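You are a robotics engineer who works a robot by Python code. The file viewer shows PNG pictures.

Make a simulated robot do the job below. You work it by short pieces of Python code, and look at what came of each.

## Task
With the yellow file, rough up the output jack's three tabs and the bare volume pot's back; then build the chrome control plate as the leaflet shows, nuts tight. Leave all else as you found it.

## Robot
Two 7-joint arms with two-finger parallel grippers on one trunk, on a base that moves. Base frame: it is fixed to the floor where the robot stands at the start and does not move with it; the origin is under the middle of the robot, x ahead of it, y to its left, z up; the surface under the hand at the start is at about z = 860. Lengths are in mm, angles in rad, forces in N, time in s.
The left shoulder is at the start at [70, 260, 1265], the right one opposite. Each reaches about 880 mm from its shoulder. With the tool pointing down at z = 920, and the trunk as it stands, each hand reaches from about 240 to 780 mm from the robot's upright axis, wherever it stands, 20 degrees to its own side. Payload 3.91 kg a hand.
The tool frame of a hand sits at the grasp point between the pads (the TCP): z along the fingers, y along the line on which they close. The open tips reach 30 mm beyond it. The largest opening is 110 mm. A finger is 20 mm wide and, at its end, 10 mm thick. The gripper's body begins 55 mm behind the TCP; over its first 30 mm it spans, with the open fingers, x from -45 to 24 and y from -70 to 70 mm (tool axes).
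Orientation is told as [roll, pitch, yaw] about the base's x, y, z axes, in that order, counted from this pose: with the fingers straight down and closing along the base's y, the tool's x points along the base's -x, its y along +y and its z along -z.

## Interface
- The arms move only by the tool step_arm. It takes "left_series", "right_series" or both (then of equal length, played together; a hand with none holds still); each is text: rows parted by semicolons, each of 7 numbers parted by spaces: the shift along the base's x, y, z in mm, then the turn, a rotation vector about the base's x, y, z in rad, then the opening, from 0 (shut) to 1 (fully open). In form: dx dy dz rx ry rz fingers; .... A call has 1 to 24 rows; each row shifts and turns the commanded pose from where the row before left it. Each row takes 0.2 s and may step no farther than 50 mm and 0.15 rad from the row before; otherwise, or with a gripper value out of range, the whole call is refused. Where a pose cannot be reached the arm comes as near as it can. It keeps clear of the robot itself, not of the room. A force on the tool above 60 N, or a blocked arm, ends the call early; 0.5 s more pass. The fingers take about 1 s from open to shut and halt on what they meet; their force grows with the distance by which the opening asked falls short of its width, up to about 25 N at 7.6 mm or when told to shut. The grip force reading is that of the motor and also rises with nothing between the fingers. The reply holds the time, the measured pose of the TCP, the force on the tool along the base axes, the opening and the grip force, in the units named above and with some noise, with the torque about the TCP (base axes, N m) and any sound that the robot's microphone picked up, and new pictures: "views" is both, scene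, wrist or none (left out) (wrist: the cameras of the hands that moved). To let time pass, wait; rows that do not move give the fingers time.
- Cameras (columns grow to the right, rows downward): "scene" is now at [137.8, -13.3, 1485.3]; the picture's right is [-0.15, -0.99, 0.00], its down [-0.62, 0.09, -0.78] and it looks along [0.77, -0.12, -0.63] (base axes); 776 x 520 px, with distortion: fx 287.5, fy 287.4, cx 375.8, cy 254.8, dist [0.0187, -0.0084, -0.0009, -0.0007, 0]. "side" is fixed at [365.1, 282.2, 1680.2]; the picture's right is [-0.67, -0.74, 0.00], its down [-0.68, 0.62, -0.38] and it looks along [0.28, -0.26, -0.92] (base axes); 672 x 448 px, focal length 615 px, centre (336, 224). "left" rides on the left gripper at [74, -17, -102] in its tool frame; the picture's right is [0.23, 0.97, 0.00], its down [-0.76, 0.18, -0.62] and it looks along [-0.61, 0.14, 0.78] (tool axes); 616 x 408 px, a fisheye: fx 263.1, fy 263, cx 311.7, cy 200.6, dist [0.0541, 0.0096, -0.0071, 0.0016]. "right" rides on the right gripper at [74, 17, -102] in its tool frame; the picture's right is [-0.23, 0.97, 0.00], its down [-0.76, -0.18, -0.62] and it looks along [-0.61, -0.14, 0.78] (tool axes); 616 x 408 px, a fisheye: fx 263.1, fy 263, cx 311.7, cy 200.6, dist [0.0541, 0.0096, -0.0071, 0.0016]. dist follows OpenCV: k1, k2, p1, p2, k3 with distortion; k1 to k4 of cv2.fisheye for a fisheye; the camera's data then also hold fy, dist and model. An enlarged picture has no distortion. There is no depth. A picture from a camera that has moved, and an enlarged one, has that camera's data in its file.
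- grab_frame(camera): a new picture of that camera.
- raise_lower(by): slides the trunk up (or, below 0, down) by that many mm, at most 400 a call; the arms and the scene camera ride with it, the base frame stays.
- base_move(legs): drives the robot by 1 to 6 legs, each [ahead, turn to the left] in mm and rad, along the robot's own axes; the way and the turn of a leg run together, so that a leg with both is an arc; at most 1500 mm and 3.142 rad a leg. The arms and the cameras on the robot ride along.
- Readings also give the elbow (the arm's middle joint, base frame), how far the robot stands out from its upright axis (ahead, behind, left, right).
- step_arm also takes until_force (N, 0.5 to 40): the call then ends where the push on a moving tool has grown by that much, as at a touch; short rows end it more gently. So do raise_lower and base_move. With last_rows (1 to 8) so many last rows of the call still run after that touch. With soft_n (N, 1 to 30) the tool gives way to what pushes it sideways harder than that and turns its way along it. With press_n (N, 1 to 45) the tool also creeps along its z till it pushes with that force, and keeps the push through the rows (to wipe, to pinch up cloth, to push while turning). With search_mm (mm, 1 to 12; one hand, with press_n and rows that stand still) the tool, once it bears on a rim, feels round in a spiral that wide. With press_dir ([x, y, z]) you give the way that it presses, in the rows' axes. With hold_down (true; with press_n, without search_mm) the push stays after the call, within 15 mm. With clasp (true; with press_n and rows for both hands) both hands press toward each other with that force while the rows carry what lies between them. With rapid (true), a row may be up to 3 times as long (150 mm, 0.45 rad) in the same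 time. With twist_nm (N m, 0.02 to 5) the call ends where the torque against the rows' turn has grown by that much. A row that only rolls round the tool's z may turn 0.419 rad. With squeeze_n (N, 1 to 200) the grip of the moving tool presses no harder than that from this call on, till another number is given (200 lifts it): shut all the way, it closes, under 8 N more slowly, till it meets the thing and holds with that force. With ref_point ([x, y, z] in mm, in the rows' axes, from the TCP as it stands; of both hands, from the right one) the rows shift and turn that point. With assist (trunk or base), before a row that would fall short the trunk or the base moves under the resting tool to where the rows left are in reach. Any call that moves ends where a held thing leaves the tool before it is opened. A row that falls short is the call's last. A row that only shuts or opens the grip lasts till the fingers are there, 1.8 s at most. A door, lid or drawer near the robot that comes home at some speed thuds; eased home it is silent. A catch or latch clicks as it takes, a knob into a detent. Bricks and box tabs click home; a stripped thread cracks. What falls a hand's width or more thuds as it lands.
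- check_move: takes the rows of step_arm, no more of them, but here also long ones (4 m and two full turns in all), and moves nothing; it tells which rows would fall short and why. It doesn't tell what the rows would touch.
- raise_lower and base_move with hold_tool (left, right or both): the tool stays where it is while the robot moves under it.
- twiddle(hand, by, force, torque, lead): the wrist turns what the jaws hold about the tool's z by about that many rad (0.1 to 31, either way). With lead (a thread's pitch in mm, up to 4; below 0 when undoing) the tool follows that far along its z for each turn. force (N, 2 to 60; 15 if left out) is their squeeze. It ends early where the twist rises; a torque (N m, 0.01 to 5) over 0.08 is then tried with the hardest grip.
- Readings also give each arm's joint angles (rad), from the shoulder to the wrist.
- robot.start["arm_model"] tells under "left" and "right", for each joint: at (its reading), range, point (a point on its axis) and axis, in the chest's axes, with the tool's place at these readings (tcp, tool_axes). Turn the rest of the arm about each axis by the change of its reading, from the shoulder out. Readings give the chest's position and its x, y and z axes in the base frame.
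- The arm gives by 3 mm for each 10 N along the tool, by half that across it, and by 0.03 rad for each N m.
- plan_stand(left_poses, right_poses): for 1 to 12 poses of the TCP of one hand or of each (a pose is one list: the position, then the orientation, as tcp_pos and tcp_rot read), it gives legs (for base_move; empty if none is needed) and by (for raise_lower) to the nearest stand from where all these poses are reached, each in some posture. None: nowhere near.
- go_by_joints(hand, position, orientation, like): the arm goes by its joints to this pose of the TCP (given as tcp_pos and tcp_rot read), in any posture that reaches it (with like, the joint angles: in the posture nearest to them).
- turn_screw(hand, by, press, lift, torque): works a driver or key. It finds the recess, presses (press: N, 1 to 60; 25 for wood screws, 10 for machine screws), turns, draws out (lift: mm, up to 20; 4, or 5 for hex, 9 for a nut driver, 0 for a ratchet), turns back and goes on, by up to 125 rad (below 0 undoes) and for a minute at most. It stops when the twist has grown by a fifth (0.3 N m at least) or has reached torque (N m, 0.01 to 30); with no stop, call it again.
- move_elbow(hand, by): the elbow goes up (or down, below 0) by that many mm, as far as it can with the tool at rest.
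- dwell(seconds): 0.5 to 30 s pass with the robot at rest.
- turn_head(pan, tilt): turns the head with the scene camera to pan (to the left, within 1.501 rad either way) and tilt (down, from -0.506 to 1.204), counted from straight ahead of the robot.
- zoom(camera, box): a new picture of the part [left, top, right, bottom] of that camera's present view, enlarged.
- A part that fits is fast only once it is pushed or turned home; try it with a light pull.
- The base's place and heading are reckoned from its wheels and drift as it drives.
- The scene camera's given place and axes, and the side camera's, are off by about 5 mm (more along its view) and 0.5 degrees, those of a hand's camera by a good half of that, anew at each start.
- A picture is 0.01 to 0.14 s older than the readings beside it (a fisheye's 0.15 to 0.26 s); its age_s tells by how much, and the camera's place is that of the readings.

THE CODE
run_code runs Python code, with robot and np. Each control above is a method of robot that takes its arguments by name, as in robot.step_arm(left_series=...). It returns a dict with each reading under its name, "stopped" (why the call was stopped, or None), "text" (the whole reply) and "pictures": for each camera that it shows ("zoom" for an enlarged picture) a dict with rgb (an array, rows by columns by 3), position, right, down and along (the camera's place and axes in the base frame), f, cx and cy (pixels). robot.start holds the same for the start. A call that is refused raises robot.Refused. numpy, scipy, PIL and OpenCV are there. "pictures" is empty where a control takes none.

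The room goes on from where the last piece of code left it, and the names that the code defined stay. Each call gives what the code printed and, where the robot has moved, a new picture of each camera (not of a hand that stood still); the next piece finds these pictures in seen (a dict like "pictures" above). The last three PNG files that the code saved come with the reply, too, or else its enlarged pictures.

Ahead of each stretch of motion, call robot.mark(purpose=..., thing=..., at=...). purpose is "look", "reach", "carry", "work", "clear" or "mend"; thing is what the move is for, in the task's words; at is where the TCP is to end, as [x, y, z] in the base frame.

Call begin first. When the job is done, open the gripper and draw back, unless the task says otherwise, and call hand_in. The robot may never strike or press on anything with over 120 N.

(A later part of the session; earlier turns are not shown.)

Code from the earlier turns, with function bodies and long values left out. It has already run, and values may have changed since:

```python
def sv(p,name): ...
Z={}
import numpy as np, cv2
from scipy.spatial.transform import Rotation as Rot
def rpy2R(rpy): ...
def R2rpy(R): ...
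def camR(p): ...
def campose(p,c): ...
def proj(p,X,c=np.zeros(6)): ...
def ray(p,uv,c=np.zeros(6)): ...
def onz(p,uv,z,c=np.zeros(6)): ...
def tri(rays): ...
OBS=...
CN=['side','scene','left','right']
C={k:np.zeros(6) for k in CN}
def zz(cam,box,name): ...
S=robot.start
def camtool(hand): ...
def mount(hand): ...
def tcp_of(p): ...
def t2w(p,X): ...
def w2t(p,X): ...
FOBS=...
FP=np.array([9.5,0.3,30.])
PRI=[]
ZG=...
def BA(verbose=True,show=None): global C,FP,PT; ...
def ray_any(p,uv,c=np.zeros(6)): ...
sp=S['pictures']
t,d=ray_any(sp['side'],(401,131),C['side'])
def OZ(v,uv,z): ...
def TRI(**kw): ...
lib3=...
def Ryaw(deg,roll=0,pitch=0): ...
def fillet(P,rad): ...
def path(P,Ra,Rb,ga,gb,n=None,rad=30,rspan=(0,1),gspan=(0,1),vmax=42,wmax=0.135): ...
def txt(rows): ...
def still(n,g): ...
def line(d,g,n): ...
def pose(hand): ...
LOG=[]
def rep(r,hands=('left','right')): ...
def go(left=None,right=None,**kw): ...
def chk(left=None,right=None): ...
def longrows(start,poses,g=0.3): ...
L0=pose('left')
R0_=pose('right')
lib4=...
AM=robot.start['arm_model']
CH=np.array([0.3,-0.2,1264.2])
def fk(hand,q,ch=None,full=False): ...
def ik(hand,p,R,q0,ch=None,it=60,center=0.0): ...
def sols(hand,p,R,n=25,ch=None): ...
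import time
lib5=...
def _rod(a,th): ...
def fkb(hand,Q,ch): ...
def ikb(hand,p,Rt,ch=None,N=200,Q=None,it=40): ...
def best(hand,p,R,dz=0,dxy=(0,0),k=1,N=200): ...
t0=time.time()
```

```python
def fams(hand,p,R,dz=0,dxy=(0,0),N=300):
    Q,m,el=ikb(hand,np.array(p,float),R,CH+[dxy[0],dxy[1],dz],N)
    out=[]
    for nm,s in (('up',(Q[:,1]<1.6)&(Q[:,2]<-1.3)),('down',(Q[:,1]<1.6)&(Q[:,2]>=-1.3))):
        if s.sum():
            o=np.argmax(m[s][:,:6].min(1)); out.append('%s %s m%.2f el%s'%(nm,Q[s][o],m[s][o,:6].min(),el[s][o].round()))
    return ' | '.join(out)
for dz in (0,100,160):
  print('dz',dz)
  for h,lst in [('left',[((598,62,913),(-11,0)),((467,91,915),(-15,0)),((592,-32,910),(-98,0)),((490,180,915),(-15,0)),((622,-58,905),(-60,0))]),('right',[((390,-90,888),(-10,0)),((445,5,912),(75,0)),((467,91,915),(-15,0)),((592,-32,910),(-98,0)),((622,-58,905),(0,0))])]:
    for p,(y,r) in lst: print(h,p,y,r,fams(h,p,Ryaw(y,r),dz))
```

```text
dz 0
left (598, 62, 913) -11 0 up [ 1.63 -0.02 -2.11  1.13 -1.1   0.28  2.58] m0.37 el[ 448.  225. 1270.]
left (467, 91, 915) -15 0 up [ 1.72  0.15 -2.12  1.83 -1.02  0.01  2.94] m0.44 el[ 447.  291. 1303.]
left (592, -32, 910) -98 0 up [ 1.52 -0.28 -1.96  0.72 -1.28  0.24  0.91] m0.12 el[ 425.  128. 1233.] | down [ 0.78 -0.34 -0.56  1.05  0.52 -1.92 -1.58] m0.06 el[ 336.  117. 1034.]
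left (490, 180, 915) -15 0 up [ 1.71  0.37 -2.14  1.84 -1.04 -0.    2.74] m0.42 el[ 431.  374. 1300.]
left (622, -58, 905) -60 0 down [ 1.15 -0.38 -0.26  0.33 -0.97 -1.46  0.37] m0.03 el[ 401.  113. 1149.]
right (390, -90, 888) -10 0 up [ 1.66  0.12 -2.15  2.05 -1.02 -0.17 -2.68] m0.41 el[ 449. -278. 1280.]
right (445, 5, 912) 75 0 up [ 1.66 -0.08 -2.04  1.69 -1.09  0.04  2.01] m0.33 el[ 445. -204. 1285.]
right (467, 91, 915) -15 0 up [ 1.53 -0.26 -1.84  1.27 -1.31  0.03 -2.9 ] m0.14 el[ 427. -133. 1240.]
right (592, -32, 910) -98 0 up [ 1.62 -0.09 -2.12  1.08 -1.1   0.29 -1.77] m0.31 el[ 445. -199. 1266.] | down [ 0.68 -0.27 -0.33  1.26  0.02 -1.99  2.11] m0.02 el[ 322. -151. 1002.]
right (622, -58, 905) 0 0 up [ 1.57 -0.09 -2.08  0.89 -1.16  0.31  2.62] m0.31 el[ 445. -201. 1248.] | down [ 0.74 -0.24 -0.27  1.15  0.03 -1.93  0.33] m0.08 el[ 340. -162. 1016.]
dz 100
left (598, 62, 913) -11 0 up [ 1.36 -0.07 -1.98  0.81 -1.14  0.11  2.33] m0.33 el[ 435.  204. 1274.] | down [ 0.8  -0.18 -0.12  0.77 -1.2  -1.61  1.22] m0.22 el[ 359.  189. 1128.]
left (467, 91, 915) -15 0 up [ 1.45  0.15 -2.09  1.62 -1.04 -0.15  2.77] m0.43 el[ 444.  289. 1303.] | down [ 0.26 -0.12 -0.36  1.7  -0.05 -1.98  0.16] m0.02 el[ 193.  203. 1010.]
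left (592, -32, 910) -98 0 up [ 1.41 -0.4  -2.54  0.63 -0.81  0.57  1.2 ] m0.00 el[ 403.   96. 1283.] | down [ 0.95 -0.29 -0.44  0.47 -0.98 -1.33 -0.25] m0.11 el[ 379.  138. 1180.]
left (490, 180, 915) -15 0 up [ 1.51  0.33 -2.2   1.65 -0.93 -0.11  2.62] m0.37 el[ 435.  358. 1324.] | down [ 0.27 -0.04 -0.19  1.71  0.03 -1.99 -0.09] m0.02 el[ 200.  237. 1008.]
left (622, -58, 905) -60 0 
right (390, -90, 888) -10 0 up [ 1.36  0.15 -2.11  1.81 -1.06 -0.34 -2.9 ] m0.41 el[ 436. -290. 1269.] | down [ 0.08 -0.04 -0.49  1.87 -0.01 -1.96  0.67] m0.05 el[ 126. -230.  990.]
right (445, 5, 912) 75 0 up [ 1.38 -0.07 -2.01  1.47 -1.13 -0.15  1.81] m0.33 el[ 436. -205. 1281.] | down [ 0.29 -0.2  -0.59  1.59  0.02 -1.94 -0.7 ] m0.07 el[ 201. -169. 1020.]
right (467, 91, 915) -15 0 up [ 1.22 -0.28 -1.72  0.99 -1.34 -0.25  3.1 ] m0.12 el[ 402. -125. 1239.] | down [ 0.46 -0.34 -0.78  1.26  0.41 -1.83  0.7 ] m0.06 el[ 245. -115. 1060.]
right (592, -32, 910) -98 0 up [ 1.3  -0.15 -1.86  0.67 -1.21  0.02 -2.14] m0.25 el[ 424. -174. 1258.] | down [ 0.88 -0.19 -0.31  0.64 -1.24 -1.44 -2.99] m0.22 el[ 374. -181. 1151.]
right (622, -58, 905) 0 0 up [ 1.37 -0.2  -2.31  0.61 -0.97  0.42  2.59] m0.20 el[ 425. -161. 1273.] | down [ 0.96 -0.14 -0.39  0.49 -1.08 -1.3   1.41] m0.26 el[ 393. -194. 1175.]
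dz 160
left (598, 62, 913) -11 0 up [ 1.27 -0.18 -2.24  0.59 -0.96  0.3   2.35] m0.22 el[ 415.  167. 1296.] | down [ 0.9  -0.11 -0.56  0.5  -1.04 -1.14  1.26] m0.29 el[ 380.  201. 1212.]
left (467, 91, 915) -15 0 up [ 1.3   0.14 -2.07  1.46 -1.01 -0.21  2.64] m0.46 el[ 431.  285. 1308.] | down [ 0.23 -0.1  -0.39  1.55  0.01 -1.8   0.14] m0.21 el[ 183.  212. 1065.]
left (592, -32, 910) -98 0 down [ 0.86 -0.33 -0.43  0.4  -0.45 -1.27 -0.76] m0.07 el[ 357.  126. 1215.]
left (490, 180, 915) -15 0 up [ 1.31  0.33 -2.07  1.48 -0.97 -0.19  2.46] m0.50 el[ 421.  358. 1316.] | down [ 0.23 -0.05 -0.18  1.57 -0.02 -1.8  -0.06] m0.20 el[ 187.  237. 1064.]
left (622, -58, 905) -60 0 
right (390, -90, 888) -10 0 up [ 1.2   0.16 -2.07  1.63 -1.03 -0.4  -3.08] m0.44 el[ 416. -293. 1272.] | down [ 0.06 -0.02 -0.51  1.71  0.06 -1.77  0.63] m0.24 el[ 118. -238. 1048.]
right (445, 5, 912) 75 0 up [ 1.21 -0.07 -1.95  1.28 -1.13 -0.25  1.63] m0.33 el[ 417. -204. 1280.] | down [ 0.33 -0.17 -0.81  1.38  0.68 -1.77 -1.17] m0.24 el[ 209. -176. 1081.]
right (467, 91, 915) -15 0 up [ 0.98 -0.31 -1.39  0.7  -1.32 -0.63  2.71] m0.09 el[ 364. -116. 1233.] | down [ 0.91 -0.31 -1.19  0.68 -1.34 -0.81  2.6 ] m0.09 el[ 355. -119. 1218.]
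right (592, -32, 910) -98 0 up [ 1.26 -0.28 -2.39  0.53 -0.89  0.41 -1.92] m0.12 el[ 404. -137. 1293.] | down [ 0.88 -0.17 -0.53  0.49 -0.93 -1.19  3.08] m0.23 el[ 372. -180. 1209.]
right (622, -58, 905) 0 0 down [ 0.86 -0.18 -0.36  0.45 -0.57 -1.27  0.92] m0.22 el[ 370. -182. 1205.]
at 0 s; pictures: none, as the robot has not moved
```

```python
qL=np.array(S['left_joint angles'])
tgt=np.array([590,75,1000.]); b=best('left',tgt,Ryaw(-11.3)); print(b)
for s in np.linspace(0,1,11):
    T,R,pts,ax=fk('left',qL+(b[0]-qL)*s,full=True); print(round(s,1),T.round(),R[:,2],pts[3].round(),pts[5].round())
print('door knob',tri([ray_any(sp['scene'],(183,222),C['scene']),ray_any(sp['right'],(568,327),C['right'])]))
for p,y in [((634,-14,905),-90),((630,31,897),-90),((674,136,903),-105),((479,136,920),-105)]: print(p,fams('left',p,Ryaw(y)))
for p,y in [((623,-58,905),150),((634,-14,905),150),((467,91,925),120),((479,136,925),120),((390,-90,888),170),((440,15,912),255)]: print(p,fams('right',p,Ryaw(y)))
```

```text
(array([ 1.84,  0.03, -2.15,  1.33, -1.08,  0.4 ,  2.68]), np.float64(0.39), array([ 439.7 ,  246.66, 1350.52]))
0.0 [ 502.  335. 1087.] [-0. -0. -1.] [ 323.  458. 1467.] [ 502.  335. 1277.]
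0.1 [ 485.  475. 1122.] [ 0.12 -0.03 -0.99] [ 230.  537. 1469.] [ 463.  480. 1310.]
0.2 [ 438.  565. 1101.] [ 0.2  -0.12 -0.97] [ 148.  596. 1422.] [ 400.  588. 1286.]
0.3 [ 403.  587. 1034.] [ 0.25 -0.28 -0.93] [ 102.  631. 1340.] [ 355.  641. 1210.]
0.4 [403. 541. 954.] [ 0.25 -0.48 -0.84] [ 103.  638. 1245.] [ 355.  631. 1114.]
0.5 [434. 443. 895.] [ 0.19 -0.65 -0.74] [ 151.  617. 1166.] [ 398.  566. 1036.]
0.6 [472. 321. 875.] [ 0.05 -0.75 -0.66] [ 232.  572. 1122.] [ 463.  463. 1001.]
0.7 [500. 206. 885.] [-0.13 -0.73 -0.67] [ 324.  507. 1126.] [ 524.  345. 1012.]
0.8 [519. 122. 909.] [-0.24 -0.58 -0.77] [ 400.  427. 1176.] [ 564.  233. 1056.]
0.9 [544.  80. 942.] [-0.21 -0.32 -0.92] [ 442.  338. 1258.] [ 584.  142. 1117.]
1.0 [ 590.   75. 1000.] [-0.  0. -1.] [ 440.  247. 1351.] [ 590.   75. 1190.]
door knob [1044.58  495.53  975.5 ]
(634, -14, 905) up [ 1.58 -0.37 -2.51  0.63 -0.89  0.72  1.26] m0.03 el[ 417.  106. 1243.] | down [ 1.12 -0.3  -0.19  0.41 -1.09 -1.53 -0.13] m0.10 el[ 407.  141. 1134.]
(630, 31, 897) up [ 1.53 -0.21 -2.16  0.7  -1.15  0.41  1.  ] m0.19 el[ 434.  157. 1234.] | down [ 1.02 -0.26 -0.02  0.57 -1.28 -1.69 -0.07] m0.14 el[ 398.  163. 1100.]
(674, 136, 903) up [ 1.51 -0.1  -2.19  0.5  -1.19  0.5   0.45] m0.28 el[ 442.  197. 1223.] | down [ 1.07 -0.09  0.03  0.53 -1.16 -1.65 -0.61] m0.30 el[ 416.  226. 1110.]
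(479, 136, 920) up [ 1.72  0.27 -2.13  1.85 -1.04  0.01  1.28] m0.43 el[ 440.  335. 1305.]
(623, -58, 905) up [ 1.63 -0.11 -2.27  0.96 -1.    0.43  0.13] m0.29 el[ 444. -195. 1267.] | down [ 0.75 -0.24 -0.26  1.15  0.01 -1.93 -2.27] m0.08 el[ 340. -162. 1017.]
(634, -14, 905) up [ 1.6  -0.28 -2.39  0.72 -0.96  0.6   0.14] m0.12 el[ 429. -136. 1250.] | down [ 1.08 -0.27 -0.1   0.49 -1.21 -1.61 -1.12] m0.13 el[ 405. -157. 1119.]
(467, 91, 925) up [ 1.54 -0.26 -1.82  1.29 -1.33  0.04  1.03] m0.14 el[ 427. -134. 1247.]
(479, 136, 925) 
(390, -90, 888) up [ 1.63  0.13 -2.11  2.04 -1.06 -0.18  0.45] m0.40 el[ 449. -284. 1271.]
(440, 15, 912) up [ 1.63 -0.09 -1.99  1.67 -1.14  0.02 -1.13] m0.31 el[ 444. -199. 1276.]
at 0 s; pictures: none, as the robot has not moved
```

```python
rs=np.random.RandomState(0); T0=fk('left',qL)[0]; goal=np.array([598,62,960.]); res_=[]
ss=np.linspace(0,1,15)
for it in range(120):
    p=np.array([rs.uniform(420,650),rs.uniform(100,480),rs.uniform(1000,1200)])
    Q,m,el=ikb('left',p,Ryaw(-11.3-rs.uniform(0,20)),N=40,it=30)
    s=(Q[:,1]<1.45)&(m.min(1)>0.08)&(Q[:,6]>0)
    for q in Q[s]:
        T,R,pts,ax=fkb('left',qL+np.outer(ss,q-qL),CH)
        d=p-T0; u=np.clip((T-T0)@d/(d@d),0,1); dev=np.linalg.norm(T-T0-np.outer(u,d),axis=1).max()
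        sink=min(T0[2],p[2])-T[:,2].min(); Lp=np.linalg.norm(np.diff(T,axis=0),axis=1).sum()+np.linalg.norm(goal-p)
        res_.append((dev,sink,Lp,p,q,T[:,2].min()))
ok=[r for r in res_ if r[0]<200 and r[1]<50]
print(len(res_),len(ok))
for r in sorted(ok,key=lambda r:r[2])[:8]: print(np.round(r[:3]),r[3].round(),r[4],round(r[5]))
print()
for r in sorted(res_,key=lambda r:max(r[0]/200,r[1]/50))[:8]: print(np.round(r[:3]),r[3].round(),r[4],round(r[5]))
```

```text
108 0

[ 210.   34. 1058.] [ 477.  140. 1190.] [ 2.46  0.23 -2.28  1.93 -0.85  0.66  2.92] 1053
[ 212.   35. 1055.] [ 477.  140. 1190.] [ 2.45  0.24 -2.25  1.92 -0.89  0.66  2.91] 1053
[ 215.   44. 1085.] [ 500.  156. 1196.] [ 2.49  0.21 -2.39  1.85 -0.79  0.71  2.76] 1043
[ 227.   46. 1068.] [ 500.  156. 1196.] [ 2.37  0.29 -2.16  1.83 -1.07  0.66  2.68] 1041
[ 227.   55. 1004.] [ 475.  138. 1003.] [ 2.09  0.16 -2.4   1.98 -0.72  0.22  2.74] 948
[230.  57. 994.] [ 475.  138. 1003.] [ 2.06  0.19 -2.35  1.97 -0.78  0.21  2.72] 947
[ 231.   50. 1036.] [ 474.  232. 1163.] [ 2.4   0.48 -2.27  2.02 -1.03  0.54  2.46] 1037
[ 235.   46. 1023.] [ 465.  240. 1164.] [ 2.34  0.54 -2.15  2.05 -1.16  0.51  2.76] 1042
at 0 s; pictures: none, as the robot has not moved
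```

```python
cands=[]
for p in [(590,75,1030),(560,90,1030),(530,100,1030),(500,110,1030),(480,110,1040),(480,110,1080),(480,120,1130),(477,130,1190)]:
    Q,m,el=ikb('left',np.array(p,float),Ryaw(-11.3),N=300)
    s=(Q[:,1]<1.45)&(m.min(1)>0.05)&(Q[:,6]>0)&(Q[:,2]<-1.3); bb=[]
    for q in Q[s]:
        T,R,pts,ax=fkb('left',qL+np.outer(ss,q-qL),CH); d=np.array(p)-T0; u=np.clip((T-T0)@d/(d@d),0,1)
        dev=np.linalg.norm(T-T0-np.outer(u,d),axis=1).max(); sink=min(T0[2],p[2])-T[:,2].min(); bb.append((max(dev/200,sink/50),dev,sink,q))
    if bb:
        b=min(bb,key=lambda x:x[0]); cands.append((p,b[3])); print(p,np.round(b[:3],1),b[3])
for p,q in cands:
    robot.mark(purpose='reach',thing='output jack',at=list(p))
    try:
        r=robot.go_by_joints(hand='left',position=list(map(float,p)),orientation=[0,0,float(np.radians(-11.3))],like=[float(v) for v in q]); print('went',p); rep(r); break
    except robot.Refused as e: print(p,e)
```

```text
(590, 75, 1030) [  2.5 250.  126.4] [ 2.05 -0.07 -2.49  1.43 -0.67  0.6   2.92]
(560, 90, 1030) [  2.1 241.7 104.7] [ 2.08  0.01 -2.42  1.58 -0.72  0.5   2.94]
(530, 100, 1030) [  1.9 244.8  93.6] [ 1.98  0.15 -2.16  1.69 -1.01  0.34  2.89]
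(500, 110, 1030) [  1.7 241.6  82.7] [ 1.93  0.23 -2.03  1.82 -1.13  0.25  2.94]
(480, 120, 1130) [  1.5 230.8  73.7] [ 2.05  0.31 -1.82  1.9  -1.33  0.4   2.95]
(477, 130, 1190) [  1.1 220.4  37.8] [ 2.33  0.28 -2.04  1.89 -1.12  0.61  2.95]
went (590, 75, 1030)
t 7.4 stopped None
  left pos [ 590.42   75.64 1030.21] read [590.0, 74.9, 1030.2] rpy [ -0.02   0.06 -11.38] F [0.7, 0.7, 0.6] T [-0.02, -0.02, -0.01] open 110.1 gf 0.0
     q [2.019, -0.04, -2.407, 1.405, -0.782, 0.569, 2.857] elbow [420.7, 222.8, 1406.7]
  right pos [ 373.4  -103.65 1032.01] read [373.8, -102.7, 1032.6] rpy [-0.01 -0.01 -0.02] F [0.4, -0.6, 0.2] T [-0.01, 0.02, 0.02] open 110.0 gf 0.0
     q [1.726, 0.258, -1.625, 2.293, -1.461, 0.103, -2.676] elbow [439.4, -325.6, 1323.1]
at 7 s; pictures: scene, left, side
```

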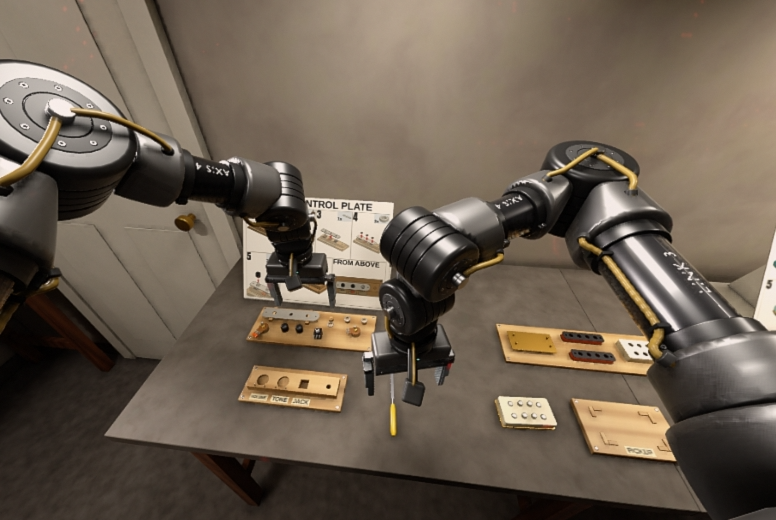

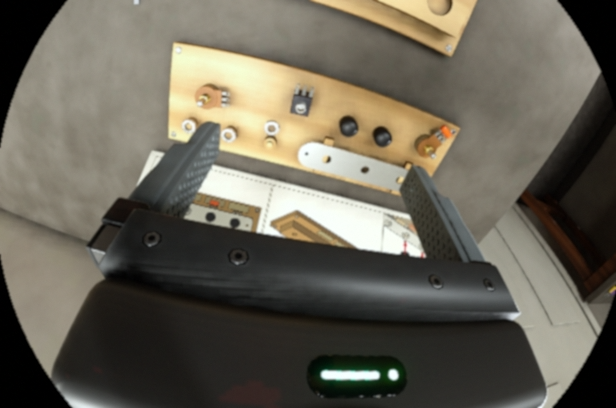

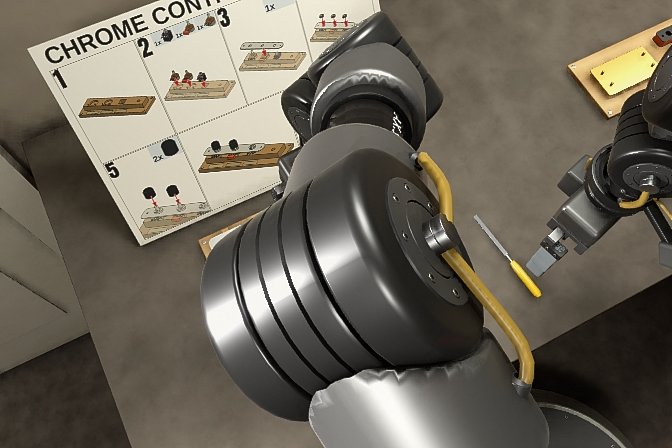

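```python
def zat(cam,X,half,name,show=True):
    p=robot.grab_frame(camera=cam)['pictures'][cam]; u,v=proj(p,X,C[cam])[0]; H,W=p['rgb'].shape[:2]
    hx=half; hy=half if cam in('left','right') else half*H/W
    u=np.clip(u,hx,W-hx); v=np.clip(v,hy,H-hy)
    r=robot.zoom(camera=cam,box=[int(round(b)) for b in (u-hx,v-hy,u+hx,v+hy)]); q=r['pictures']['zoom']; q['cam']=cam; Z[name]=q
    if show: sv(q,name+'.png')
    return q
def pred(name,keys=None):
    p=Z[name]; H,W=p['rgb'].shape[:2]; o={}
    for n in (keys or PT):
        u,v=proj(p,PT[n],C[p['cam']])[0]
        if 0<u<W and 0<v<H: o[n]=(round(float(u),1),round(float(v),1))
    print(name,o)
zat('left',[612,55,885],42,'h1');zat('left',[590,-45,875],55,'h2');zat('left',[650,190,875],60,'h3')
for n in('h1','h2','h3'): pred(n)
```

```text
h1 {'nut1': (172.9, 401.1), 'post1': (160.3, 513.4), 'jtop': (366.5, 264.3), 'ps_R': (409.9, 580.6), 'jc_FL': (415.8, 322.1), 'jc_FR': (293.7, 293.9), 'jc_NR': (318.5, 160.1), 'jc_NL': (445.9, 191.9), 'jt_L': (448.8, 104.4), 'jt_M': (398.9, 91.8), 'jt_R': (348.6, 78.2)}
h2 {'P_FR': (263.0, 524.4), 'P_NR': (236.9, 106.6), 'nut2': (518.5, 544.7), 'nut3': (335.3, 495.9), 'vshaft': (377.9, 396.9), 'vl_1': (515.5, 414.6), 'vl_2': (514.8, 388.9), 'vl_3': (513.7, 362.2)}
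h3 {'P_NL': (476.2, 224.1), 'tshaft': (364.9, 343.3), 'ph_M': (48.2, 411.7), 'ph_L': (200.9, 452.7), 'ps_L': (274.0, 471.7), 'cap': (436.0, 227.5)}
at 7 s; pictures: h1.png, h2.png, h3.png
```

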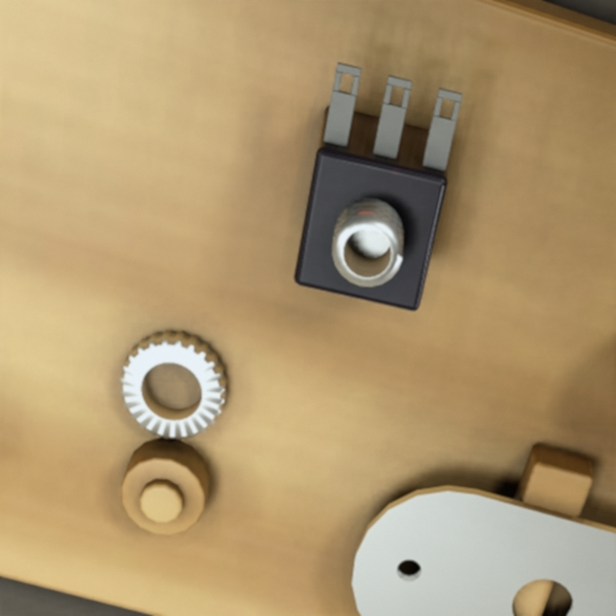

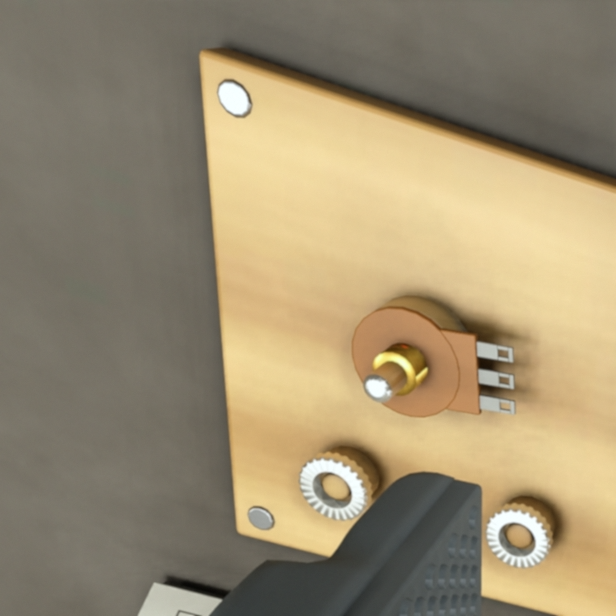

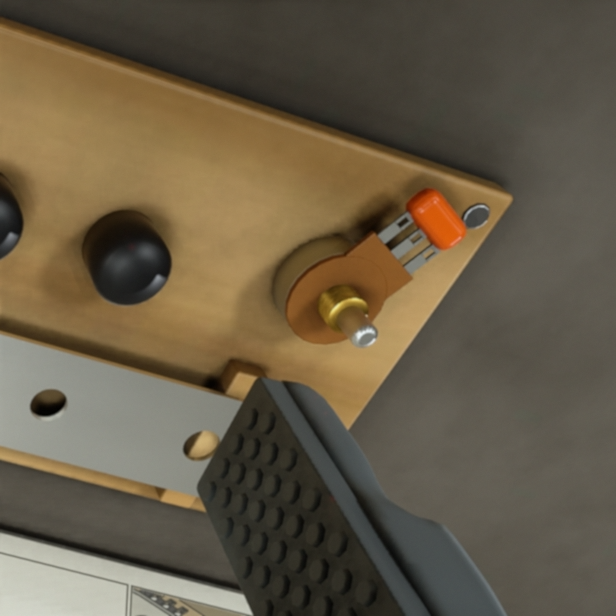

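```python
def add(v,**kw):
    for n,uv in kw.items(): OBS.setdefault(n,{})[v]=uv
add('h1',nut1=(172.5,390),post1=(160.5,502),jtop=(367,251),ps_R=(409,570),jc_FL=(417,310),jc_FR=(294,282),jc_NR=(319,147),jc_NL=(447,179),jt_L=(450,91),jt_M=(400,77.5),jt_R=(349,64.5))
add('h2',P_FR=(260.5,517.5),P_NR=(234.5,98),nut2=(518,537),nut3=(333,488),vshaft=(376.5,389),vl_1=(515,408),vl_2=(514,382),vl_3=(513,355))
add('h3',P_NL=(476,216),tshaft=(364,337),ph_M=(48,404),ph_L=(201,445.5),cap=(436,220))
for k in ('h1','h2','h3','c1','c2','g1','g2','g3','pins'): Z[k]['sig']=1.5
lib6=r'''
def skey(p): return (p['cam'],)+tuple(np.round(p['position'],1))
ST={}
def cof(p): return C[p['cam']]+ST.get(skey(p),np.zeros(6))
def BA(verbose=True,show=None,iters=8):
    global C,PT,FP,ST
    names=[n for n in OBS if len(OBS[n])>1]; sc=np.array([1,1,1,.001,.001,.001])
    X0=[tri([ray(Z[v],uv,cof(Z[v])) for v,uv in OBS[n].items()]) for n in names]
    byv={}
    for i,n in enumerate(names):
        for v,uv in OBS[n].items(): byv.setdefault(v,[]).append((i,uv))
    byv={v:(np.array([a for a,b in l]),np.array([b for a,b in l],float)) for v,l in byv.items()}
    sts=sorted({skey(Z[v]) for v in byv if Z[v]['cam']!='side'}); o1=27; o2=o1+6*len(sts)
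    x=np.r_[np.concatenate([C[k]/sc for k in CN]),FP,np.concatenate([ST.get(s,np.zeros(6))/sc for s in sts]),np.ravel(X0)]; n=len(x)
    for it in range(iters):
        H=np.zeros((n,n)); g=np.zeros(n)
        def acc(idx,J,r):
            idx=np.array(idx); H[np.ix_(idx,idx)]+=J.T@J; g[idx]+=J.T@r
        def prior(idx,val,sg): sg=np.array(sg,float)*np.ones(len(idx)); acc(idx,np.diag(1/sg),(x[idx]-val)/sg)
        for i,k in enumerate(CN): prior(list(range(6*i,6*i+6)),0,[3,3,6,6,6,6] if k in('side','scene') else [2,2,3.5,4,4,4])
        prior([24,25,26],np.array([9.5,.3,30]),[.7,.6,.3])
        for j,s in enumerate(sts): prior(list(range(o1+6*j,o1+6*j+6)),0,[.35,.35,.35,.5,.5,.5])
        for v,sx,sy,ho,uv in FOBS:
            ci=CN.index(Z[v]['cam']); idx=list(range(6*ci,6*ci+6))+[24,25,26]
            f=lambda y:(proj(Z[v],t2w(Z[v],[sx*y[6],sy*(ho+y[7]),y[8]]),y[:6]*sc)[0]-uv)/2.0
            y=x[idx]; r=f(y); acc(idx,np.array([(f(y+1e-3*e)-r)/1e-3 for e in np.eye(9)]).T,r)
        for v,(ii,uv) in byv.items():
            p=Z[v]; ci=CN.index(p['cam']); cidx=list(range(6*ci,6*ci+6)); c=x[cidx].copy(); sidx=[]
            if p['cam']!='side': j=sts.index(skey(p)); sidx=list(range(o1+6*j,o1+6*j+6)); c+=x[sidx]
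            X=x[o2:].reshape(-1,3)[ii]; sg=p.get('sig',1.0); u0=proj(p,X,c*sc)
            Jc=np.stack([(proj(p,X,(c+1e-3*e)*sc)-u0)/1e-3 for e in np.eye(6)],2)/sg
            Jx=np.stack([(proj(p,X+1e-3*e,c*sc)-u0)/1e-3 for e in np.eye(3)],2)/sg
            for a,i in enumerate(ii):
                r=(u0[a]-uv[a])/sg; w=(1+r@r/2)**-.25
                acc(cidx+sidx+list(range(o2+3*i,o2+3*i+3)),w*np.concatenate([Jc[a]]+([Jc[a]] if sidx else [])+[Jx[a]],1),w*r)
        for nm,ax,val,sg in PRI: prior([o2+3*names.index(nm)+ax],val,sg)
        for gr in ZG:
            idx=[o2+3*names.index(nm)+2 for nm in gr]; M=(np.eye(len(idx))-1/len(idx))/0.15; acc(idx,M,M@x[idx])
        x-=np.linalg.solve(H+1e-9*np.eye(n),g)
    C={k:x[6*i:6*i+6]*sc for i,k in enumerate(CN)}; FP=x[24:27]; ST={s:x[o1+6*j:o1+6*j+6]*sc for j,s in enumerate(sts)}
    PT=dict(zip(names,x[o2:].reshape(-1,3)))
    if verbose:
        for k in CN: print(k,C[k][:3],C[k][3:]*1000)
        print('FP',FP); print('ST',[(s[0],ST[s][:3].round(2).tolist()) for s in sts])
        sd=np.sqrt(np.diag(np.linalg.inv(H)))[o2:].reshape(-1,3)
        for nm in (show or names): print(nm,PT[nm],'sd',sd[names.index(nm)],{v:round(float(np.linalg.norm(proj(Z[v],PT[nm],cof(Z[v]))[0]-uv)),1) for v,uv in OBS[nm].items()})
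def OZ(v,uv,z): return onz(Z[v],uv,z,cof(Z[v]))
def TRI(**kw): return tri([ray(Z[v],uv,cof(Z[v])) for v,uv in kw.items()])
'''
open('lib6.py','w').write(lib6); exec(lib6)
BA(show=['J_FL','J_NR','hole','jp_FL','jp_FR','jp_NR','jp_NL','vp','tp','P_NR','P_NL','jtop','jc_FL','jc_FR','jc_NR','jc_NL','jt_L','jt_M','jt_R','vshaft','f_tip','f_hend','nut1'])
```

```text
side [ 0.25  0.38 -0.1 ] [-2.82  5.21 -4.7 ]
scene [ 0.14 -1.27 -7.89] [ 3.33  1.62 -1.89]
left [-3.34  0.63  4.55] [-0.14  0.56 -3.17]
right [-0.58  2.47 -1.37] [1.63 3.93 1.04]
FP [ 9.69  0.43 30.05]
ST [('left', [-0.11, -0.35, -0.21]), ('left', [-0.03, 0.52, 0.24]), ('right', [0.16, -0.24, -0.05]), ('scene', [0.0, -0.02, -0.03])]
J_FL [530.78 205.07 868.48] sd [0.85 0.43 1.4 ] {'a3': 0.7, 'd1': 0.2, 'e1': 0.9, 'e3': 0.6}
J_NR [413.57  22.78 868.5 ] sd [0.74 0.37 1.4 ] {'a3': 0.7, 'd1': 0.5, 'e1': 0.6, 'e3': 0.8}
hole [452.04  39.15 884.14] sd [0.76 0.39 1.37] {'a3': 0.5, 'd1': 0.4, 'e1': 0.8}
jp_FL [477.9   97.72 884.12] sd [0.78 0.36 1.36] {'a3': 1.7, 'd1': 0.5, 'e3': 1.0, 'e1': 0.5}
jp_FR [473.12  79.38 884.11] sd [0.77 0.36 1.36] {'a3': 0.8, 'd1': 1.3, 'e3': 0.6, 'e1': 0.6}
jp_NR [454.37  84.55 883.23] sd [0.76 0.35 1.42] {'a3': 1.1, 'd1': 0.5, 'e3': 0.6, 'e1': 0.5}
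jp_NL [458.71 102.71 884.12] sd [0.75 0.36 1.36] {'a3': 0.6, 'd1': 1.2, 'e3': 0.5, 'e1': 0.9}
vp [489.64 180.28 884.09] sd [0.78 0.39 1.36] {'a3': 0.4, 'd1': 0.2, 'e3': 0.4, 'e1': 0.3}
tp [477.72 135.75 884.1 ] sd [0.77 0.36 1.36] {'a3': 0.6, 'd1': 0.2, 'e3': 0.4, 'e1': 0.5}
P_NR [541.68 -60.41 868.31] sd [0.83 0.43 1.42] {'a1': 0.3, 'b2': 0.6, 'e2': 0.9, 'h2': 0.6}
P_NL [620.56 235.69 868.25] sd [0.93 0.5  1.42] {'a2': 0.6, 'b3': 0.5, 'e3': 0.5, 'h3': 0.6}
jtop [597.02  62.4  897.14] sd [0.85 0.33 1.43] {'c1': 0.7, 'b2': 0.2, 'e2': 1.5, 'h1': 0.1}
jc_FL [607.71  69.17 889.25] sd [0.87 0.33 1.4 ] {'c1': 0.5, 'b2': 0.6, 'h1': 0.5}
jc_FR [604.31  51.96 889.23] sd [0.87 0.33 1.4 ] {'c1': 0.6, 'b2': 0.7, 'h1': 0.2}
jc_NR [586.18  55.61 889.21] sd [0.84 0.33 1.4 ] {'c1': 0.7, 'b2': 1.8, 'h1': 0.5}
jc_NL [589.71  72.79 889.22] sd [0.84 0.32 1.4 ] {'c1': 0.1, 'b2': 0.5, 'h1': 0.5}
jt_L [579.33  72.83 886.27] sd [0.83 0.32 1.38] {'c1': 0.5, 'b2': 0.6, 'e2': 0.5, 'h1': 0.5}
jt_M [577.94  66.19 886.25] sd [0.83 0.32 1.38] {'c1': 0.9, 'b2': 0.5, 'e2': 0.2, 'h1': 0.5}
jt_R [576.56  59.52 886.25] sd [0.83 0.32 1.38] {'c1': 0.1, 'b2': 0.6, 'e2': 0.5, 'h1': 0.3}
vshaft [590.56 -32.28 899.09] sd [0.86 0.41 1.4 ] {'c2': 0.9, 'b2': 0.4, 'e2': 1.2, 'h2': 0.4}
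f_tip [ 487.64 -107.05  859.22] sd [0.84 0.49 1.5 ] {'c3': 1.1, 'e1': 0.6, 'r_file': 0.5}
f_hend [345.25 -82.28 864.95] sd [0.72 0.42 1.68] {'c3': 1.0, 'd2': 0.5, 'r_file': 1.1}
nut1 [628.42  31.27 871.05] sd [0.94 0.38 1.5 ] {'a1': 0.5, 'b2': 0.3, 'e2': 0.5, 'h1': 0.1}
at 7 s; pictures: none, as the robot has not moved
```

```python
jc=np.mean([PT[k] for k in('jc_FL','jc_FR','jc_NR','jc_NL')],0); d=PT['jt_M']-jc; print(jc,np.degrees(np.arctan2(-d[1],-d[0])))
CMD={'left':[np.array([590,75,1030.]),Ryaw(-11.3),1.0],'right':[np.array([373.6,-103.,1032.3]),Ryaw(0),1.0]}
def plan(hand,pts,R=None,g=None,**kw):
    p0,Ra,ga=CMD[hand]; return path([p0]+[np.array(p,float) for p in pts],Ra,Ra if R is None else R,ga,ga if g is None else g,**kw)
def apply(hand,rows):
    for r in rows:
        CMD[hand][0]=CMD[hand][0]+r[:3]; CMD[hand][1]=Rot.from_rotvec(r[3:6]).as_matrix()@CMD[hand][1]; CMD[hand][2]=r[6]
def mv(left=None,right=None,**kw):
    r=go(left,right,**kw)
    for h,rows in(('left',left),('right',right)):
        if rows is None: continue
        apply(h,rows); print('   cmd',h,CMD[h][0],np.degrees(R2rpy(CMD[h][1])))
    return r
def mark(purpose,thing,at): robot.mark(purpose=purpose,thing=thing,at=[round(float(v),1) for v in at])
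tg=np.array([jc[0],jc[1],936.])
rows=plan('left',[[jc[0],jc[1],975],tg],g=32/110,n=7)
chk(left=rows)
mark('reach','output jack',[jc[0],jc[1],913])
r=mv(left=rows)
zat('left',[597,62,895],45,'i1'); pred('i1')
p=Z['i1']; print([(sx,sy,proj(p,t2w(p,[sx*FP[0],sy*(r['left_opening']/2+FP[1]),FP[2]]),C['left'])[0]) for sx in(1,-1) for sy in(1,-1)])
```

```text
[596.98  62.38 889.23] -11.322305651941802
every row is in reach
t 9.2 stopped None
  left pos [597.34  62.89 936.8 ] read [596.9, 62.7, 936.1] rpy [ -0.15   0.2  -11.29] F [-0.5, 0.5, 0.0] T [0.01, -0.03, -0.01] open 32.2 gf 0.0
     q [1.7, -0.023, -2.157, 1.182, -1.061, 0.339, 2.625] elbow [448.5, 226.1, 1297.1]
   ["left joints allow a turn about the tool's z of: [5.934, -0.524]"]
   cmd left [596.98  62.38 936.  ] [  0.    0.  -11.3]
i1 {'nut1': (19.7, 468.3), 'post1': (2.2, 615.4), 'jtop': (310.5, 334.4), 'jc_FL': (373.9, 397.8), 'jc_FR': (197.5, 360.8), 'jc_NR': (239.3, 180.9), 'jc_NL': (427.2, 224.7), 'jt_L': (435.9, 100.2), 'jt_M': (362.2, 81.9), 'jt_R': (287.1, 63.4)}
[(1, 1, array([536.97, 329.98])), (1, -1, array([147.41, 244.73])), (-1, 1, array([468.04, 518.51])), (-1, -1, array([106.96, 445.89]))]
at 9 s; pictures: scene, left, side, i1.png
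```

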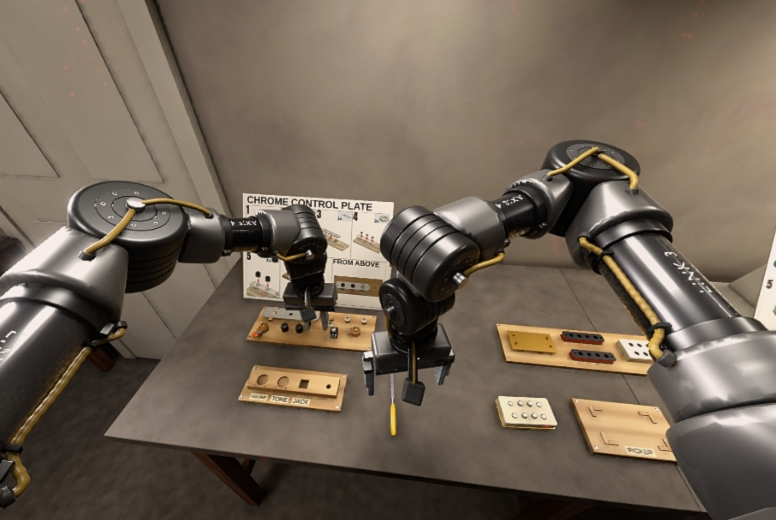

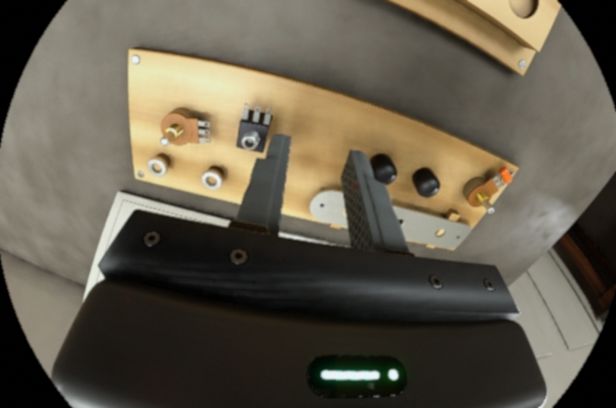

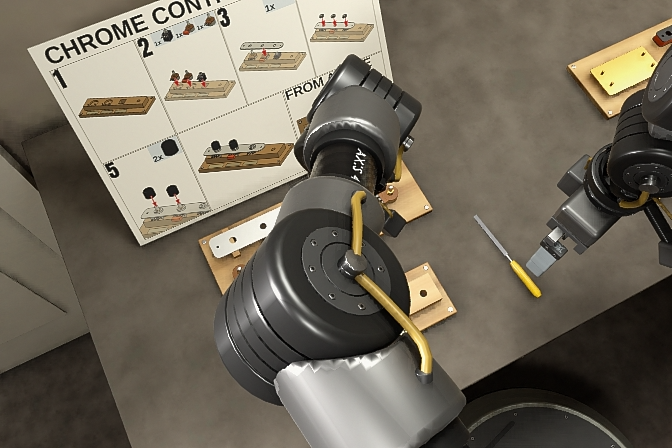

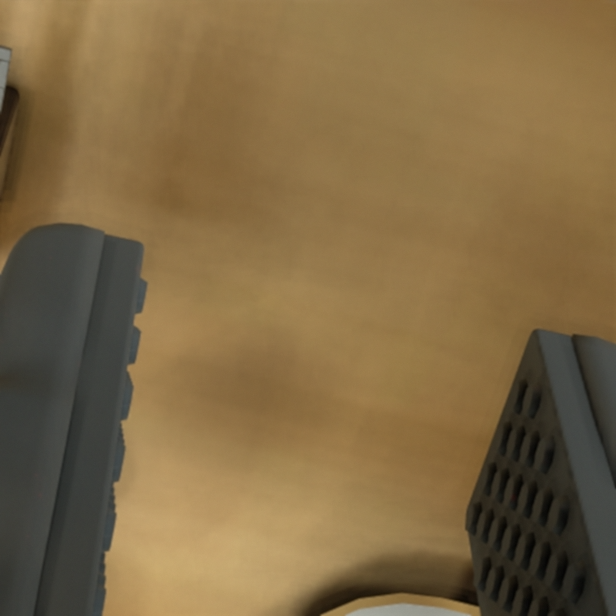

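```python
zat('left',[590,25,885],48,'i2'); zat('scene',[600,20,880],36,'i3'); zat('left',[600,-40,880],50,'i4'); pred('i2');pred('i4'); print(r['text'])
```

```text
i2 {'nut1': (423.5, 571.8), 'jc_FR': (578.2, 478.3), 'jc_NR': (614.6, 321.9), 'vl_1': (39.1, 384.5), 'vl_2': (34.9, 334.7), 'vl_3': (30.1, 282.1)}
i4 {'P_FR': (188.0, 487.4), 'nut2': (573.4, 527.4), 'nut3': (283.8, 459.3), 'vshaft': (317.5, 336.2), 'vl_1': (560.1, 344.5), 'vl_2': (556.9, 306.7), 'vl_3': (553.3, 266.8)}
clock: 9.2
left_tcp_pos: [596.9, 62.7, 936.1]
left_tcp_rot: [-0.002, 0.004, -0.199]
left_force: [-0.5, 0.5, 0.0]
left_ft_torque: [0.01, -0.03, -0.01]
left_opening: 32.2
left_gripper_force: 0.0
left_joint angles: [1.7, -0.023, -2.157, 1.182, -1.061, 0.339, 2.625]
left_elbow: [448.5, 226.1, 1297.1]
right_tcp_pos: [373.9, -102.6, 1032.7]
right_tcp_rot: [-0.001, 0.0, 0.0]
right_force: [-0.8, 0.0, 0.5]
right_ft_torque: [0.01, 0.02, 0.01]
right_opening: 110.0
right_gripper_force: 0.1
right_joint angles: [1.728, 0.258, -1.623, 2.293, -1.461, 0.105, -2.676]
right_elbow: [438.3, -327.9, 1322.9]
left joints allow a turn about the tool's z of: [5.934, -0.524]
trunk travel left (down, up): [-775.0, 165.0]
robot x, y, heading: [1.2, 0.5, -0.002]
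stands out: [646.0, 284.0, 327.0, 396.0]
chest position: [1.0, -0.3, 1264.3]
chest axes: [[1.0, 0.0, -0.0001], [0.0, 1.0, 0.0001], [0.0001, -0.0001, 1.0]]
head pan, tilt: [-0.152, 0.675]
at 9 s; pictures: i2.png, i3.png, i4.png
```

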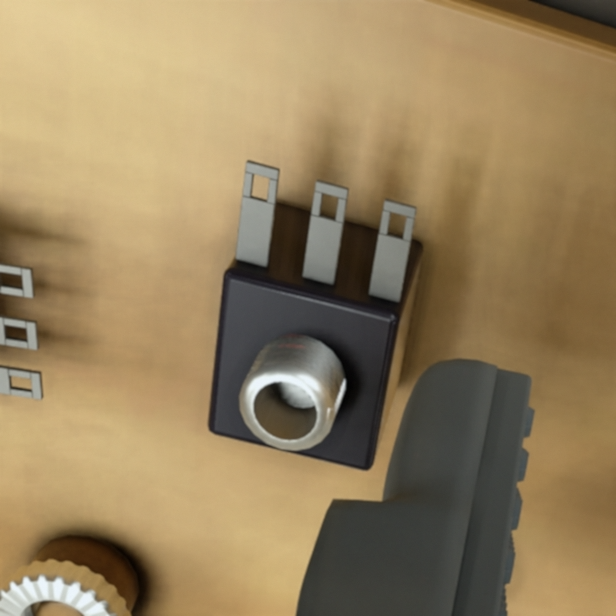

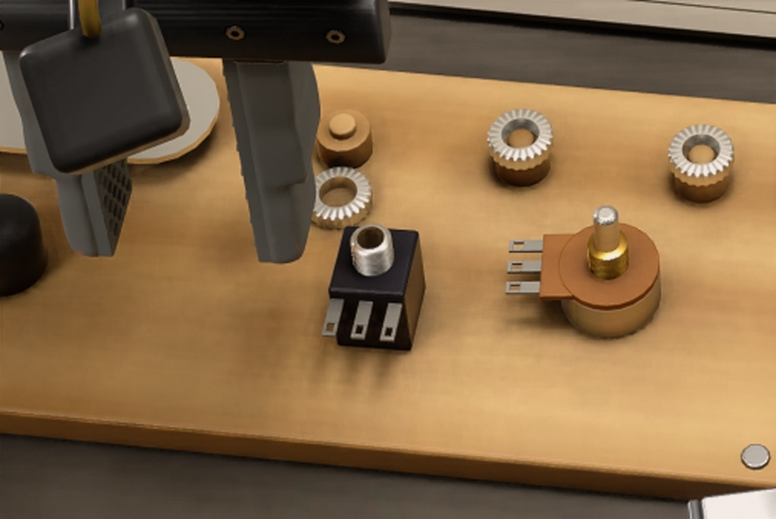

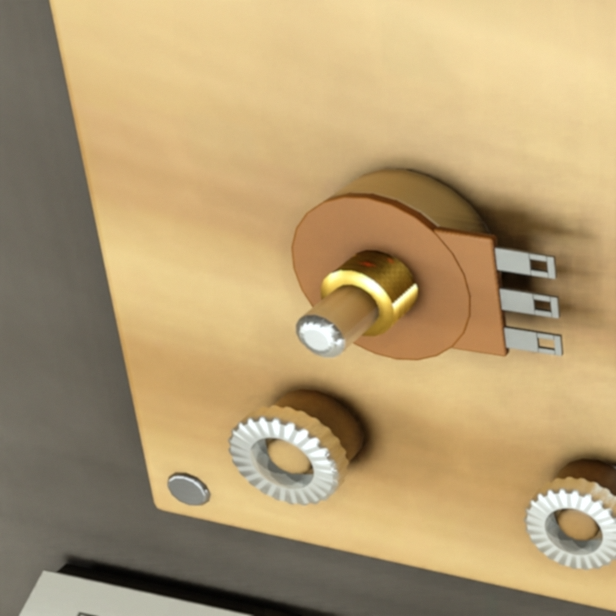

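```python
add('i4',P_FR=(188,488),nut2=(574,528),nut3=(285,460),vshaft=(320,336),vl_1=(562,344.5),vl_2=(558.5,307.5),vl_3=(555,267.5))
add('i2',vl_1=(41,386),vl_2=(36,335.5),vl_3=(32,283))
for k in('i2','i4','i3'): Z[k]['sig']=2.0
FOBS+= [('i1',1,1,16.1,(535,329)),('i1',1,-1,16.1,(143,243)),('i1',-1,1,16.1,(465,524))]
add('i2',k_FR=(208,432),k_FL=(370,470),k_NL=(398,315),k_NR=(227,271),kt_R=(263.5,163),kt_M=(332,183),kt_L=(400,202))
add('i3',k_FL=(344,226),k_FR=(418,230),k_NR=(406,291),k_NL=(329,288),kt_L=(328,336),kt_M=(357.5,338),kt_R=(387.5,340))
ZG[7]+=['k_FL','k_FR','k_NL','k_NR'];ZG[8]+=['kt_L','kt_M','kt_R']
BA(show=['J_FL','J_NR','hole','jp_FL','jp_FR','jp_NR','jp_NL','k_FL','k_FR','k_NR','k_NL','kt_L','kt_M','kt_R','vl_1','vl_2','vl_3','vshaft','nut1'])
jc=np.mean([PT[k] for k in('k_FL','k_FR','k_NR','k_NL')],0); d=PT['kt_M']-jc; print(jc,np.degrees(np.arctan2(-d[1],-d[0])))
print(Ryaw(-11.3).T@(PT['vl_2']-jc),Ryaw(-11.3).T@(PT['vl_1']-jc))
```

```text
side [ 0.13  0.49 -0.31] [-2.84  5.37 -4.94]
scene [ 0.04 -1.3  -8.13] [ 3.13  1.47 -2.06]
left [-3.19  0.68  4.31] [ 0.28  0.45 -3.42]
right [-0.61  2.51 -1.63] [1.66 4.13 0.96]
FP [ 9.77  0.51 30.05]
ST [('left', [-0.07, -0.34, -0.15]), ('left', [0.02, 0.56, 0.22]), ('left', [-0.14, -0.04, -0.05]), ('right', [0.21, -0.25, -0.05]), ('scene', [-0.02, 0.09, -0.03]), ('scene', [0.02, -0.11, 0.0])]
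J_FL [530.56 205.17 868.75] sd [0.52 0.39 0.78] {'a3': 0.7, 'd1': 0.2, 'e1': 0.9, 'e3': 0.6}
J_NR [413.4   22.87 868.77] sd [0.42 0.35 0.77] {'a3': 0.8, 'd1': 0.6, 'e1': 0.6, 'e3': 0.9}
hole [451.87  39.26 884.4 ] sd [0.43 0.36 0.73] {'a3': 0.5, 'd1': 0.4, 'e1': 0.9}
jp_FL [477.72  97.83 884.38] sd [0.44 0.33 0.73] {'a3': 1.7, 'd1': 0.5, 'e3': 1.0, 'e1': 0.5}
jp_FR [472.94  79.49 884.37] sd [0.44 0.33 0.73] {'a3': 0.8, 'd1': 1.3, 'e3': 0.6, 'e1': 0.6}
jp_NR [454.2   84.66 883.48] sd [0.43 0.33 0.82] {'a3': 1.1, 'd1': 0.5, 'e3': 0.6, 'e1': 0.5}
jp_NL [458.53 102.81 884.38] sd [0.43 0.33 0.73] {'a3': 0.6, 'd1': 1.2, 'e3': 0.5, 'e1': 0.9}
k_FL [603.8   29.07 889.5 ] sd [0.54 0.33 0.81] {'i2': 0.6, 'i3': 1.4}
k_FR [599.88  11.9  889.5 ] sd [0.53 0.34 0.81] {'i2': 0.4, 'i3': 0.8}
k_NR [582.07  16.33 889.5 ] sd [0.48 0.34 0.81] {'i2': 1.2, 'i3': 4.3}
k_NL [586.03  33.31 889.5 ] sd [0.49 0.32 0.81] {'i2': 0.5, 'i3': 1.2}
kt_L [575.45  33.89 886.5 ] sd [0.46 0.31 0.78] {'i2': 0.4, 'i3': 0.8}
kt_M [573.83  27.27 886.5 ] sd [0.45 0.31 0.78] {'i2': 0.2, 'i3': 0.5}
kt_R [572.16  20.69 886.5 ] sd [0.45 0.32 0.78] {'i2': 0.2, 'i3': 0.5}
vl_1 [599.7   -9.13 879.9 ] sd [0.5  0.35 0.89] {'c2': 0.8, 'b2': 0.0, 'e2': 0.4, 'h2': 0.4, 'i4': 0.8, 'i2': 0.7}
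vl_2 [593.74  -8.31 879.97] sd [0.49 0.35 0.89] {'c2': 1.0, 'b2': 0.4, 'e2': 0.7, 'h2': 0.2, 'i4': 0.5, 'i2': 0.5}
vl_3 [587.72  -7.43 880.08] sd [0.48 0.35 0.89] {'c2': 0.8, 'b2': 0.3, 'e2': 0.5, 'h2': 0.3, 'i4': 0.3, 'i2': 0.1}
vshaft [590.4  -32.12 899.28] sd [0.46 0.37 0.79] {'c2': 0.9, 'b2': 0.4, 'e2': 1.4, 'h2': 0.5, 'i4': 0.9}
nut1 [628.23  31.42 871.31] sd [0.57 0.34 0.95] {'a1': 0.5, 'b2': 0.3, 'e2': 0.5, 'h1': 0.1}
[592.94  22.65 889.5 ] -13.600206428102583
[ -6.85 -30.2    9.53] [-12.85 -29.84   9.6 ]
at 9 s; pictures: none, as the robot has not moved
```

```python
off=np.array([0.2,0.4,0.4])
tg=np.array([jc[0],jc[1],913.9])-off
mark('reach','output jack',tg)
rows=plan('left',[[tg[0],tg[1],936],tg],R=Ryaw(-13.6),g=27/110,n=9,rad=7,rspan=(0,.6),gspan=(0,.5))
r=mv(left=rows)
p=zat('left',[593,22,889],42,'j1')
```

```text
t 11.4 stopped None
  left pos [594.49  22.56 913.85] read [592.6, 21.4, 913.1] rpy [ -0.12   0.25 -13.49] F [0.4, 0.4, 0.1] T [0.03, 0.0, 0.02] open 27.7 gf 0.1
     q [1.614, -0.122, -2.107, 1.03, -1.117, 0.311, 2.546] elbow [443.8, 187.1, 1266.0]
   ["left joints allow a turn about the tool's z of: [5.934, -0.698]"]
   cmd left [592.74  22.25 913.5 ] [  0.    0.  -13.6]
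at 11 s; pictures: scene, left, side, j1.png
```

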